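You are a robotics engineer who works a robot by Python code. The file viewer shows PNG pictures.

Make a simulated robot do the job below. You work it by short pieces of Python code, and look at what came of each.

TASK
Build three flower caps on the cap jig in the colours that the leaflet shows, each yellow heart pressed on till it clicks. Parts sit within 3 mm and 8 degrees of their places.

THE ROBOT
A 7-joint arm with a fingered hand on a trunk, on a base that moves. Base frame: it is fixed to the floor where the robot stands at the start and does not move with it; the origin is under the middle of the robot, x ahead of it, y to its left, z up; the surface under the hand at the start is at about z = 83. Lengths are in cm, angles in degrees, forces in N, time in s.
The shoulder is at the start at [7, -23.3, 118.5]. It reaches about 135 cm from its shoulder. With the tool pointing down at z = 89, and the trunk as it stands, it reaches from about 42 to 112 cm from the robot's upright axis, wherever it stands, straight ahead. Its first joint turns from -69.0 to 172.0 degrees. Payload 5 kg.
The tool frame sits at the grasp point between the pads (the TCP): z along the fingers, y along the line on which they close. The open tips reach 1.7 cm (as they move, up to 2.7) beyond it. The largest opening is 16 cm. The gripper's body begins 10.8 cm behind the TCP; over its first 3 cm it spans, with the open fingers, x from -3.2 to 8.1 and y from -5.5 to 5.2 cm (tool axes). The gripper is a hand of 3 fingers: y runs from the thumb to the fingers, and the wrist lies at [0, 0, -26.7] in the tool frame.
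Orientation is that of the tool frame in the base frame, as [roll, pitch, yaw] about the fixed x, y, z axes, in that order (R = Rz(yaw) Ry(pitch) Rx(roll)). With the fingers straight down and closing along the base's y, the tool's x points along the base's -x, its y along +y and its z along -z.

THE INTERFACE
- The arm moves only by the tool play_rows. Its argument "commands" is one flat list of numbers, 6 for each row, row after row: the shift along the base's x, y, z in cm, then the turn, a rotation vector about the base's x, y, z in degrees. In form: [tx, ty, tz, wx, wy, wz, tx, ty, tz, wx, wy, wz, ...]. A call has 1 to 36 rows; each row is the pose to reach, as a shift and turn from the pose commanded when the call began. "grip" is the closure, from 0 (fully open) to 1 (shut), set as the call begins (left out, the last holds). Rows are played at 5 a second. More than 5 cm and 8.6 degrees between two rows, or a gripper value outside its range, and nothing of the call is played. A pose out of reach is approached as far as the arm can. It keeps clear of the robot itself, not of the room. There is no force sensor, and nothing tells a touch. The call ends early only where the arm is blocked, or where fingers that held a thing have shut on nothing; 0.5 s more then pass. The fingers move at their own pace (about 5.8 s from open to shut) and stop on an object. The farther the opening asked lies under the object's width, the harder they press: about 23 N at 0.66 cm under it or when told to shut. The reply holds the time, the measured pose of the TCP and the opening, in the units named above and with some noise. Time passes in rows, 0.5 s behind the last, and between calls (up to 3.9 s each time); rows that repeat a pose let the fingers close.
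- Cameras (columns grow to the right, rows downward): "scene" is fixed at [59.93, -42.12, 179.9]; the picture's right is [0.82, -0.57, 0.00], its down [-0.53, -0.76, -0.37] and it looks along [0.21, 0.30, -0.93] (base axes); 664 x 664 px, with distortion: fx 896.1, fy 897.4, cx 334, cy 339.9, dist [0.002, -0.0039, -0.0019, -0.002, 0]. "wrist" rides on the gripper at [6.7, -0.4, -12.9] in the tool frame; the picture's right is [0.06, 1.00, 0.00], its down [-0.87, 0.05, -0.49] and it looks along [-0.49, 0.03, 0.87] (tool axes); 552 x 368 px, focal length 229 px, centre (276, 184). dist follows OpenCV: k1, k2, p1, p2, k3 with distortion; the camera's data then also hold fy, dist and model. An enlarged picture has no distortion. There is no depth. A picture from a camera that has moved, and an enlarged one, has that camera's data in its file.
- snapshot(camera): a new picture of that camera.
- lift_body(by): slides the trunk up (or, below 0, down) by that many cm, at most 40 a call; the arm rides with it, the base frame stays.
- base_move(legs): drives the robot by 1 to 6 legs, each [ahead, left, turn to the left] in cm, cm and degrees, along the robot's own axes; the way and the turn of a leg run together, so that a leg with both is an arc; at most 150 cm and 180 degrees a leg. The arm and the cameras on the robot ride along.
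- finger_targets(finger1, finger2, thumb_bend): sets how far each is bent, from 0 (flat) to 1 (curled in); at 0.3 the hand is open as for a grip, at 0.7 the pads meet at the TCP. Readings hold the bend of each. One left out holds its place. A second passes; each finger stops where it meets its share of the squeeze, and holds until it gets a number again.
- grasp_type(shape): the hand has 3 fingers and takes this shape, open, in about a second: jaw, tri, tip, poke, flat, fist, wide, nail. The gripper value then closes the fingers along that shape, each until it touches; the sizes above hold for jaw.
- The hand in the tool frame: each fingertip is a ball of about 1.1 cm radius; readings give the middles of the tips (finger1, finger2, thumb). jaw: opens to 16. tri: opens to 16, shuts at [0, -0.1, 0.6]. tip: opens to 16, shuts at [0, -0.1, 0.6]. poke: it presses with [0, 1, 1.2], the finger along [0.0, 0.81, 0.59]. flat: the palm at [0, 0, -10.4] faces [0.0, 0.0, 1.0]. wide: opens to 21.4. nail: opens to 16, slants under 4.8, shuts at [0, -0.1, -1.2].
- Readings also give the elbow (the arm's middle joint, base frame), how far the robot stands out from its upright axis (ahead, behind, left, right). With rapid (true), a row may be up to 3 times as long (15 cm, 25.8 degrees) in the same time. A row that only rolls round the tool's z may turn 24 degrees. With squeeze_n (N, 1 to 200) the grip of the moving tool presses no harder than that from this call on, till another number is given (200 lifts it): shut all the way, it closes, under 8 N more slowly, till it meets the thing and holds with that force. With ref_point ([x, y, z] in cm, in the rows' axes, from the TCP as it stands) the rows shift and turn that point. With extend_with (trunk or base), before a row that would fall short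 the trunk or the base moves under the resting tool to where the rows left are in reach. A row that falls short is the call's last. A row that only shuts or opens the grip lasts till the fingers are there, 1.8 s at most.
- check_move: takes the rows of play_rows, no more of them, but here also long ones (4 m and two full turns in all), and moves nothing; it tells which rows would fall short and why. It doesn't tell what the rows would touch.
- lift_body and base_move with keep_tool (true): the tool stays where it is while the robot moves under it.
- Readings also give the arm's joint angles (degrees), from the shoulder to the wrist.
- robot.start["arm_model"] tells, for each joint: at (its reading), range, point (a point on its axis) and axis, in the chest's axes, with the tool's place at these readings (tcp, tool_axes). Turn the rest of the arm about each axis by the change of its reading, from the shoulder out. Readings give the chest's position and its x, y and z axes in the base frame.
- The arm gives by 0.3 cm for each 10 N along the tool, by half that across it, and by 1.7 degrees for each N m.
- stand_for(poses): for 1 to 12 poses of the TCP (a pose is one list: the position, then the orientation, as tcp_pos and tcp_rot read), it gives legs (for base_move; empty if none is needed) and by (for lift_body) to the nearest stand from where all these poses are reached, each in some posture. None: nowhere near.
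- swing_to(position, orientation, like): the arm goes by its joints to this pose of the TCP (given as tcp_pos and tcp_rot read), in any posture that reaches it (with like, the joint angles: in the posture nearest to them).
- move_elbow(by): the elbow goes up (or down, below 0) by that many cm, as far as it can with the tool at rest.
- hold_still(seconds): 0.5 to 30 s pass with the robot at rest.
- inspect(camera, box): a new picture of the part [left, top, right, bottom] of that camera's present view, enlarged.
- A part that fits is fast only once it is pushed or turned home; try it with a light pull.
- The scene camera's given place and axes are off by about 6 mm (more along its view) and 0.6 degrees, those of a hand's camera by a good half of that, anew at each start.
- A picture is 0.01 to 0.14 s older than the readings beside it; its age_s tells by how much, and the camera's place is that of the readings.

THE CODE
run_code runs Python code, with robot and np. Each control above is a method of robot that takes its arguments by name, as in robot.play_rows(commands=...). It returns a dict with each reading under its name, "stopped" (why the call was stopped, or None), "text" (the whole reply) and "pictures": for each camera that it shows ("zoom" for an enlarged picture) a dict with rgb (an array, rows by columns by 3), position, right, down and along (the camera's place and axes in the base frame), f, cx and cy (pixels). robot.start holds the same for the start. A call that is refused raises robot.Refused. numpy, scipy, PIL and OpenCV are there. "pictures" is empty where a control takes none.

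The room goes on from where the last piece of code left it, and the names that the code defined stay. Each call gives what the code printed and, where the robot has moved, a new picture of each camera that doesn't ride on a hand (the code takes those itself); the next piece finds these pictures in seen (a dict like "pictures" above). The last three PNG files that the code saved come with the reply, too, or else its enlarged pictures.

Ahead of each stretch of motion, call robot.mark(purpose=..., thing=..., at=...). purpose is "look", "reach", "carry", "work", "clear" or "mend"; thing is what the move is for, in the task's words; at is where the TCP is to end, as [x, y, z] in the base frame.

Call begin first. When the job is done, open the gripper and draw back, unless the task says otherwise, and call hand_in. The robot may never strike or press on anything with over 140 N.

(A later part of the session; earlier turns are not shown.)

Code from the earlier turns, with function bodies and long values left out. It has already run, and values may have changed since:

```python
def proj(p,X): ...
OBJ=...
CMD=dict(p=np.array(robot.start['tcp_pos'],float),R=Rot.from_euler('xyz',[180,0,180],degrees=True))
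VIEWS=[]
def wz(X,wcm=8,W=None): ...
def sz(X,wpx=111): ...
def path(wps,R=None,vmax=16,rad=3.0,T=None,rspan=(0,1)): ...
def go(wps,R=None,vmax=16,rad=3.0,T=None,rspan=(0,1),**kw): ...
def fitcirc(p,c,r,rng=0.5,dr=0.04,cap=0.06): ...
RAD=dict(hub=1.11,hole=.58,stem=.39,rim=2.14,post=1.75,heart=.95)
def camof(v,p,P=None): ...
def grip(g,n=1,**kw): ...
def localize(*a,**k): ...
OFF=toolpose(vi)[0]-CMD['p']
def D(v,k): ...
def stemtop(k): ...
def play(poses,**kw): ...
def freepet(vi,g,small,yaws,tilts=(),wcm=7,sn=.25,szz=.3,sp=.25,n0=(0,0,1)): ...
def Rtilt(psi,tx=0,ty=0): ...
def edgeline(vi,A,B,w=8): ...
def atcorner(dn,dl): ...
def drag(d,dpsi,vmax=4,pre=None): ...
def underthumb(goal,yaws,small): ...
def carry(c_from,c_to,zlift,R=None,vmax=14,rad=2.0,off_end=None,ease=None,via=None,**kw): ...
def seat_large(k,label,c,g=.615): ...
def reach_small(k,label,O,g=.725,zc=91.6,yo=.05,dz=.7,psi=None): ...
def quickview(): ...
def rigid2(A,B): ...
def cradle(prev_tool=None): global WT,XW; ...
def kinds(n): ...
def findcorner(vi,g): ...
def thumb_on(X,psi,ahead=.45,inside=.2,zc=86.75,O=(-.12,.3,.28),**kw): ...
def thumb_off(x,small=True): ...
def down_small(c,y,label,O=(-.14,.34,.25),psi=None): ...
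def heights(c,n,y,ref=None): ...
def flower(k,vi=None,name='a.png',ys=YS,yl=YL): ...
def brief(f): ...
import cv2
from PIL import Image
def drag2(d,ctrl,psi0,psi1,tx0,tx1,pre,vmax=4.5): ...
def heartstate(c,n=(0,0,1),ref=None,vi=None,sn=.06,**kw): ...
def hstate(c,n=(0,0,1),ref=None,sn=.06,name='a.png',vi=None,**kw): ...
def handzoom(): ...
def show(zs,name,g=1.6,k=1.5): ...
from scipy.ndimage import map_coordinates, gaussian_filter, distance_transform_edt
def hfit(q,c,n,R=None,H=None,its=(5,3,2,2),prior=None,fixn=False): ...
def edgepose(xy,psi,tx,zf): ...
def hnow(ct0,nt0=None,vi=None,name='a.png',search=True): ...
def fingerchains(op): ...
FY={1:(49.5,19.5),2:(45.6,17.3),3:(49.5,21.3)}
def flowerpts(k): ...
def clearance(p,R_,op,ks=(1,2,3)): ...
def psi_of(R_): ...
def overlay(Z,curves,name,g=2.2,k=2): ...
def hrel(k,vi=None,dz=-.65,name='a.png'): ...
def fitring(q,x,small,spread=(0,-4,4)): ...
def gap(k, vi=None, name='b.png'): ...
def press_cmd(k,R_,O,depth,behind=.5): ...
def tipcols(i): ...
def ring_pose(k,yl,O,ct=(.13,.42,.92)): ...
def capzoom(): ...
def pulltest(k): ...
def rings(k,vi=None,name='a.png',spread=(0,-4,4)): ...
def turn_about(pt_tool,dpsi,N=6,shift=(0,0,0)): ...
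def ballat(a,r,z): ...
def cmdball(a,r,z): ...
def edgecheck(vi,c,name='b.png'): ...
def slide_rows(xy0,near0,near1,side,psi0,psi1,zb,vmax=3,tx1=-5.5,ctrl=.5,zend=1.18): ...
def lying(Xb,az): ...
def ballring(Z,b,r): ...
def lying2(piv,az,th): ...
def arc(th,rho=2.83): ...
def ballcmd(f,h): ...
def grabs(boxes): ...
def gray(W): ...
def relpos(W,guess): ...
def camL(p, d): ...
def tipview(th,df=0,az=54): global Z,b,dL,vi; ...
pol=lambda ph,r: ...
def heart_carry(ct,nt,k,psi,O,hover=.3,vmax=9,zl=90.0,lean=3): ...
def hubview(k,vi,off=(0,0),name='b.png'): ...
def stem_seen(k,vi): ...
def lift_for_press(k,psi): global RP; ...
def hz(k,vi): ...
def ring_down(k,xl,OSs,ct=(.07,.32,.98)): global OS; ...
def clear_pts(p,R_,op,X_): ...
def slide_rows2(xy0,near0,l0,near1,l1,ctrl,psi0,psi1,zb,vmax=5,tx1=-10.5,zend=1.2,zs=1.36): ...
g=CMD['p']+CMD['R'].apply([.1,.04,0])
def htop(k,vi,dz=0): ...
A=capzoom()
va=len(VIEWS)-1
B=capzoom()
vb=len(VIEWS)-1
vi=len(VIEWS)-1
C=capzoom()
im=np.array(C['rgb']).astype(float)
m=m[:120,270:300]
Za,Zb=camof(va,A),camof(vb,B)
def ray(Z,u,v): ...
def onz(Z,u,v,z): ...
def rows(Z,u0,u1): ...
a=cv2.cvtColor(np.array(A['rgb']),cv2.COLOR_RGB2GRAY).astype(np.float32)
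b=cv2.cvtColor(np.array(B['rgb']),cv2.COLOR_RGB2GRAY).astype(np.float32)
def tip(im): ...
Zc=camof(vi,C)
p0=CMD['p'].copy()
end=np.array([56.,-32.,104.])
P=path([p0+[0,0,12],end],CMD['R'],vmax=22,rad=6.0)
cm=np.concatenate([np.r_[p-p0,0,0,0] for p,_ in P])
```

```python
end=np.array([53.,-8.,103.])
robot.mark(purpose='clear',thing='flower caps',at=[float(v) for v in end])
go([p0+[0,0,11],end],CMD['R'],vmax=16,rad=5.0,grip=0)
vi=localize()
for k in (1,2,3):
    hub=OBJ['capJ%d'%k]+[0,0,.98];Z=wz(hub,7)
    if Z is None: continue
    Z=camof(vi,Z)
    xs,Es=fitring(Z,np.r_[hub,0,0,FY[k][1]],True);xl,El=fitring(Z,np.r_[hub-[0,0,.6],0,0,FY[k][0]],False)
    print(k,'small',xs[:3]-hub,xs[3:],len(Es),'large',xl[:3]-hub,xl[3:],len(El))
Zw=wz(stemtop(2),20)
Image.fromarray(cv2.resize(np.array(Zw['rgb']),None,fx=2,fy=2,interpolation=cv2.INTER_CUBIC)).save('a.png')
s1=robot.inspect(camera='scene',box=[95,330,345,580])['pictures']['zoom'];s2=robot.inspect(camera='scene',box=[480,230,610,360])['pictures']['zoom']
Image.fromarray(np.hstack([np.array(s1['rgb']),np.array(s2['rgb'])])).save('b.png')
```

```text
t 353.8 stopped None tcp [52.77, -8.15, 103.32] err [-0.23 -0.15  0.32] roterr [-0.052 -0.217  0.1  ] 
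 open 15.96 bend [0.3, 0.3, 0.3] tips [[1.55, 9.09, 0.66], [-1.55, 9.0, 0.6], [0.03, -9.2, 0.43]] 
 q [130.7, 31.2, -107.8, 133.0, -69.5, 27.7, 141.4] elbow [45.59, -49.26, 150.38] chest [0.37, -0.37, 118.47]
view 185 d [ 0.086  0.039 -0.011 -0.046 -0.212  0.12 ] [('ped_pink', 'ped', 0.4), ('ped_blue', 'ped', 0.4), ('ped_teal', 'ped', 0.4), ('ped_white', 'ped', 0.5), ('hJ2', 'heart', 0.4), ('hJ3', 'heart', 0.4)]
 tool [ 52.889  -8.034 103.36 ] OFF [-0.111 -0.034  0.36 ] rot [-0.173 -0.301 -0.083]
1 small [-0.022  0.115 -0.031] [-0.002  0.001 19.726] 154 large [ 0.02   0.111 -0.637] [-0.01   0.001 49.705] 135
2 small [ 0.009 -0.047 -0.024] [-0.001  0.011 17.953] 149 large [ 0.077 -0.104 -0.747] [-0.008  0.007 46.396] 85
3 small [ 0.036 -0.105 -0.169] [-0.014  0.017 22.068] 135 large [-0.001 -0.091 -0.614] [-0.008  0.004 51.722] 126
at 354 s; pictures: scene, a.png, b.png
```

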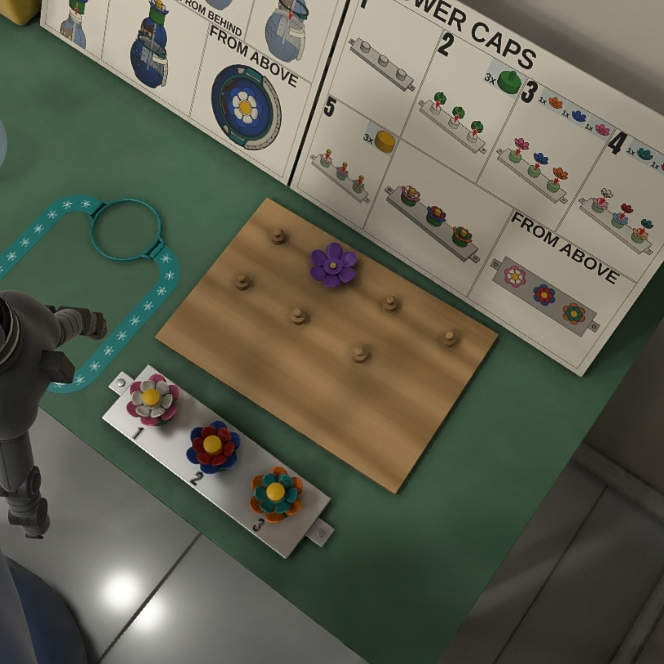

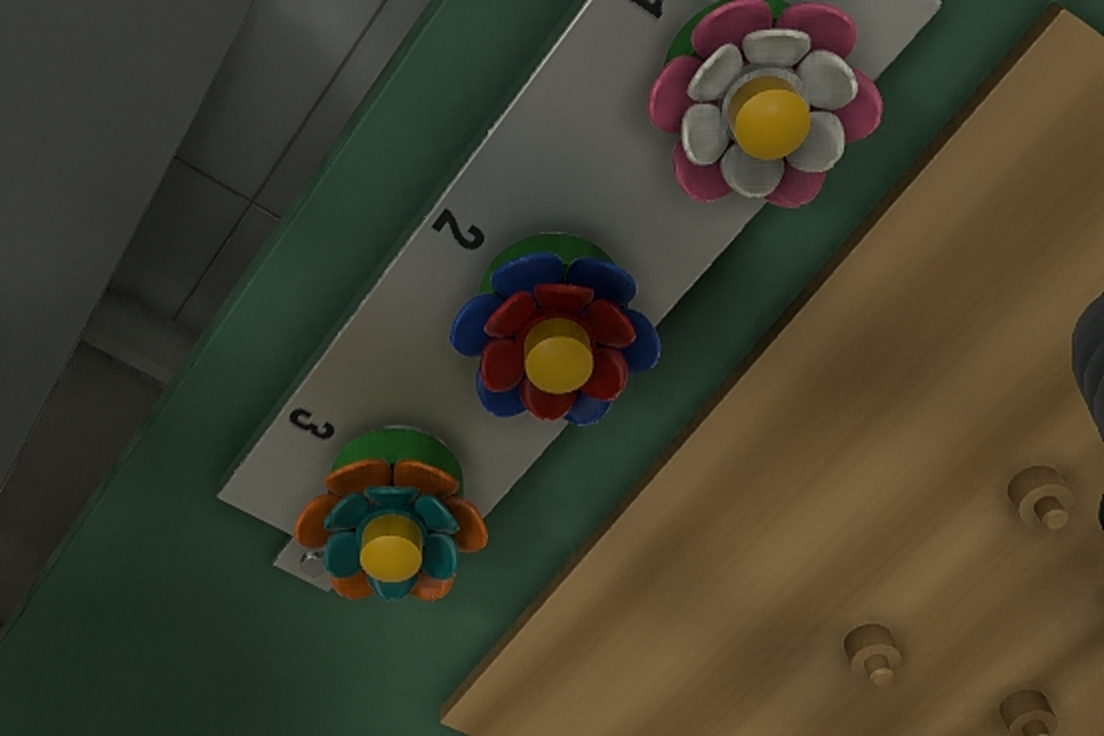

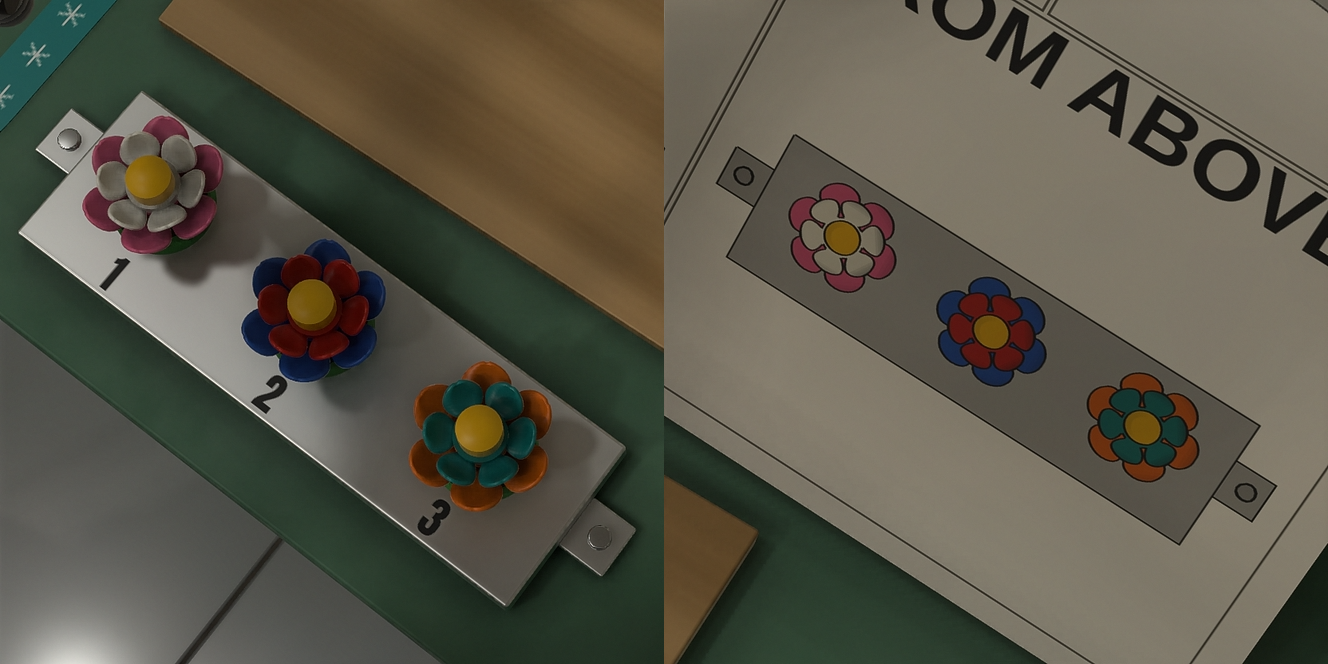

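```python
S0=np.array(robot.start['pictures']['scene']['rgb']);S1=np.array(seen['scene']['rgb'])
for k in (1,2,3):
    X=stemtop(k)+[0,0,.15];L=[]
    for Z in (camof(vi,wz(X,3.5)),camof('s',sz(X,12))):
        f=fitcirc(Z,X,RAD['heart'],.3,.01);p=np.array(Z['position']);d=f['c']-p;L.append((p,d/np.linalg.norm(d),f['r'],f['n']))
    M=sum(np.eye(3)-np.outer(d,d) for p,d,_,_ in L);b_=sum((np.eye(3)-np.outer(d,d))@p for p,d,_,_ in L)
    print(k,np.linalg.solve(M,b_),[(round(l[2],3),l[3]) for l in L])
Image.fromarray(np.hstack([S0,S1])).save('a.png')
```

```text
Traceback (most recent call last):
  File "code228", line 4, in <module>
    for Z in (camof(vi,wz(X,3.5)),camof('s',sz(X,12))):
                                            ~~^^^^^^
  File "code6", line 31, in sz
    u,v=proj(S0,X);l=np.clip(u-wpx/2,0,664-wpx);t=np.clip(v-wpx/2,0,664-wpx)
        ~~~~^^^^^^
  File "code4", line 10, in proj
    X=np.asarray(X,float)-np.array(p['position']); z=X@np.array(p['along'])
                                   ~^^^^^^^^^^^^
IndexError: only integers, slices (`:`), ellipsis (`...`), numpy.newaxis (`None`) and integer or boolean arrays are valid indices
at 354 s; pictures: 2625_zoom.png
```

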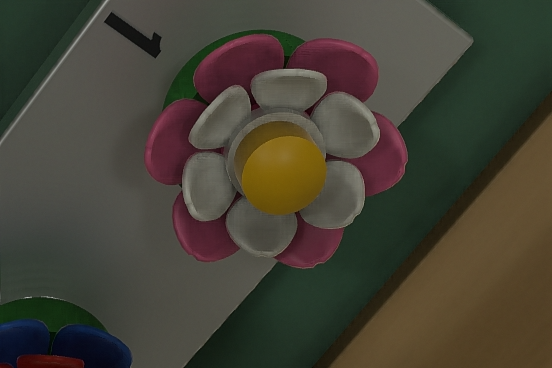

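```python
S0=robot.start['pictures']['scene']
for k in (1,2,3):
    X=stemtop(k)+[0,0,.15];L=[]
    for Z in (camof(vi,wz(X,3.5)),camof('s',sz(X,111))):
        f=fitcirc(Z,X,RAD['heart'],.3,.01);p=np.array(Z['position']);d=f['c']-p;L.append((p,d/np.linalg.norm(d),f['r'],f['n']))
    M=sum(np.eye(3)-np.outer(d,d) for p,d,_,_ in L);b_=sum((np.eye(3)-np.outer(d,d))@p for p,d,_,_ in L)
    print(k,np.linalg.solve(M,b_),[(round(l[2],3),l[3]) for l in L])
Image.fromarray(np.hstack([np.array(S0['rgb']),S1])).save('a.png')
```

```text
1 [60.776 -4.976 88.686] [(np.float64(0.914), 119), (np.float64(0.916), 119)]
2 [ 63.49  -13.131  88.686] [(np.float64(0.929), 114), (np.float64(0.926), 115)]
3 [ 66.245 -21.15   88.687] [(np.float64(0.932), 111), (np.float64(0.927), 112)]
at 354 s; pictures: a.png
```

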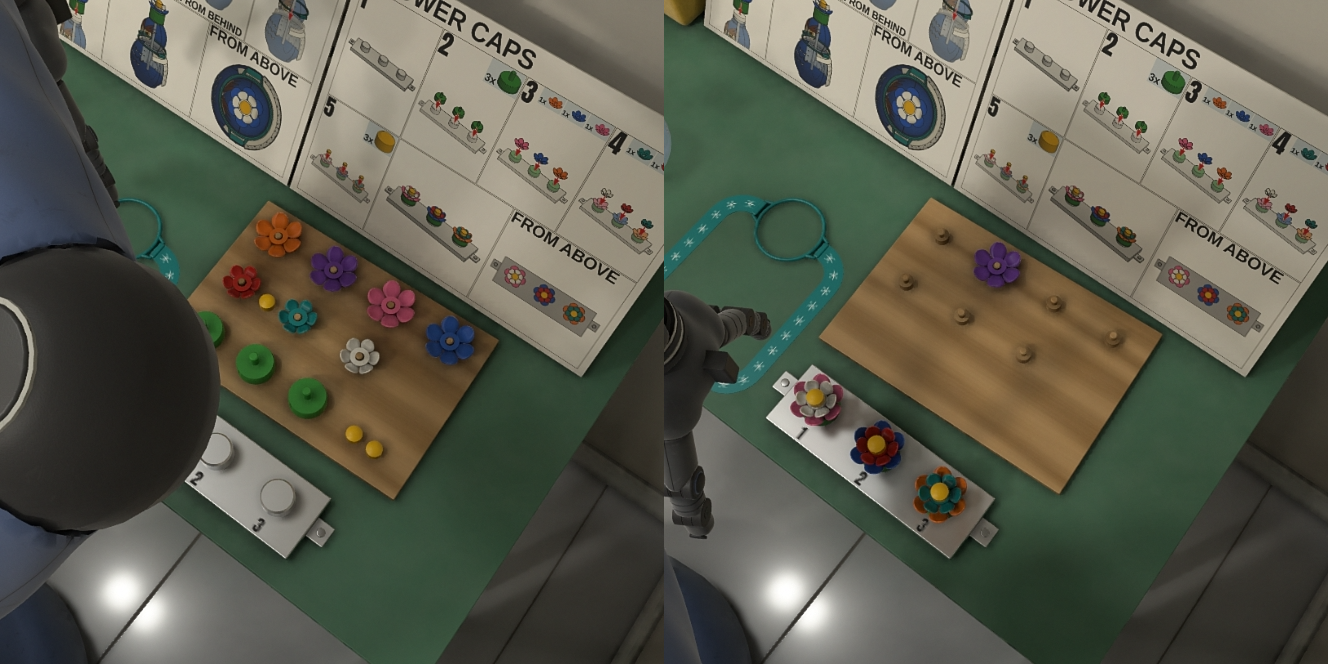

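Request:
hand_in()

```text
Handed in.
```

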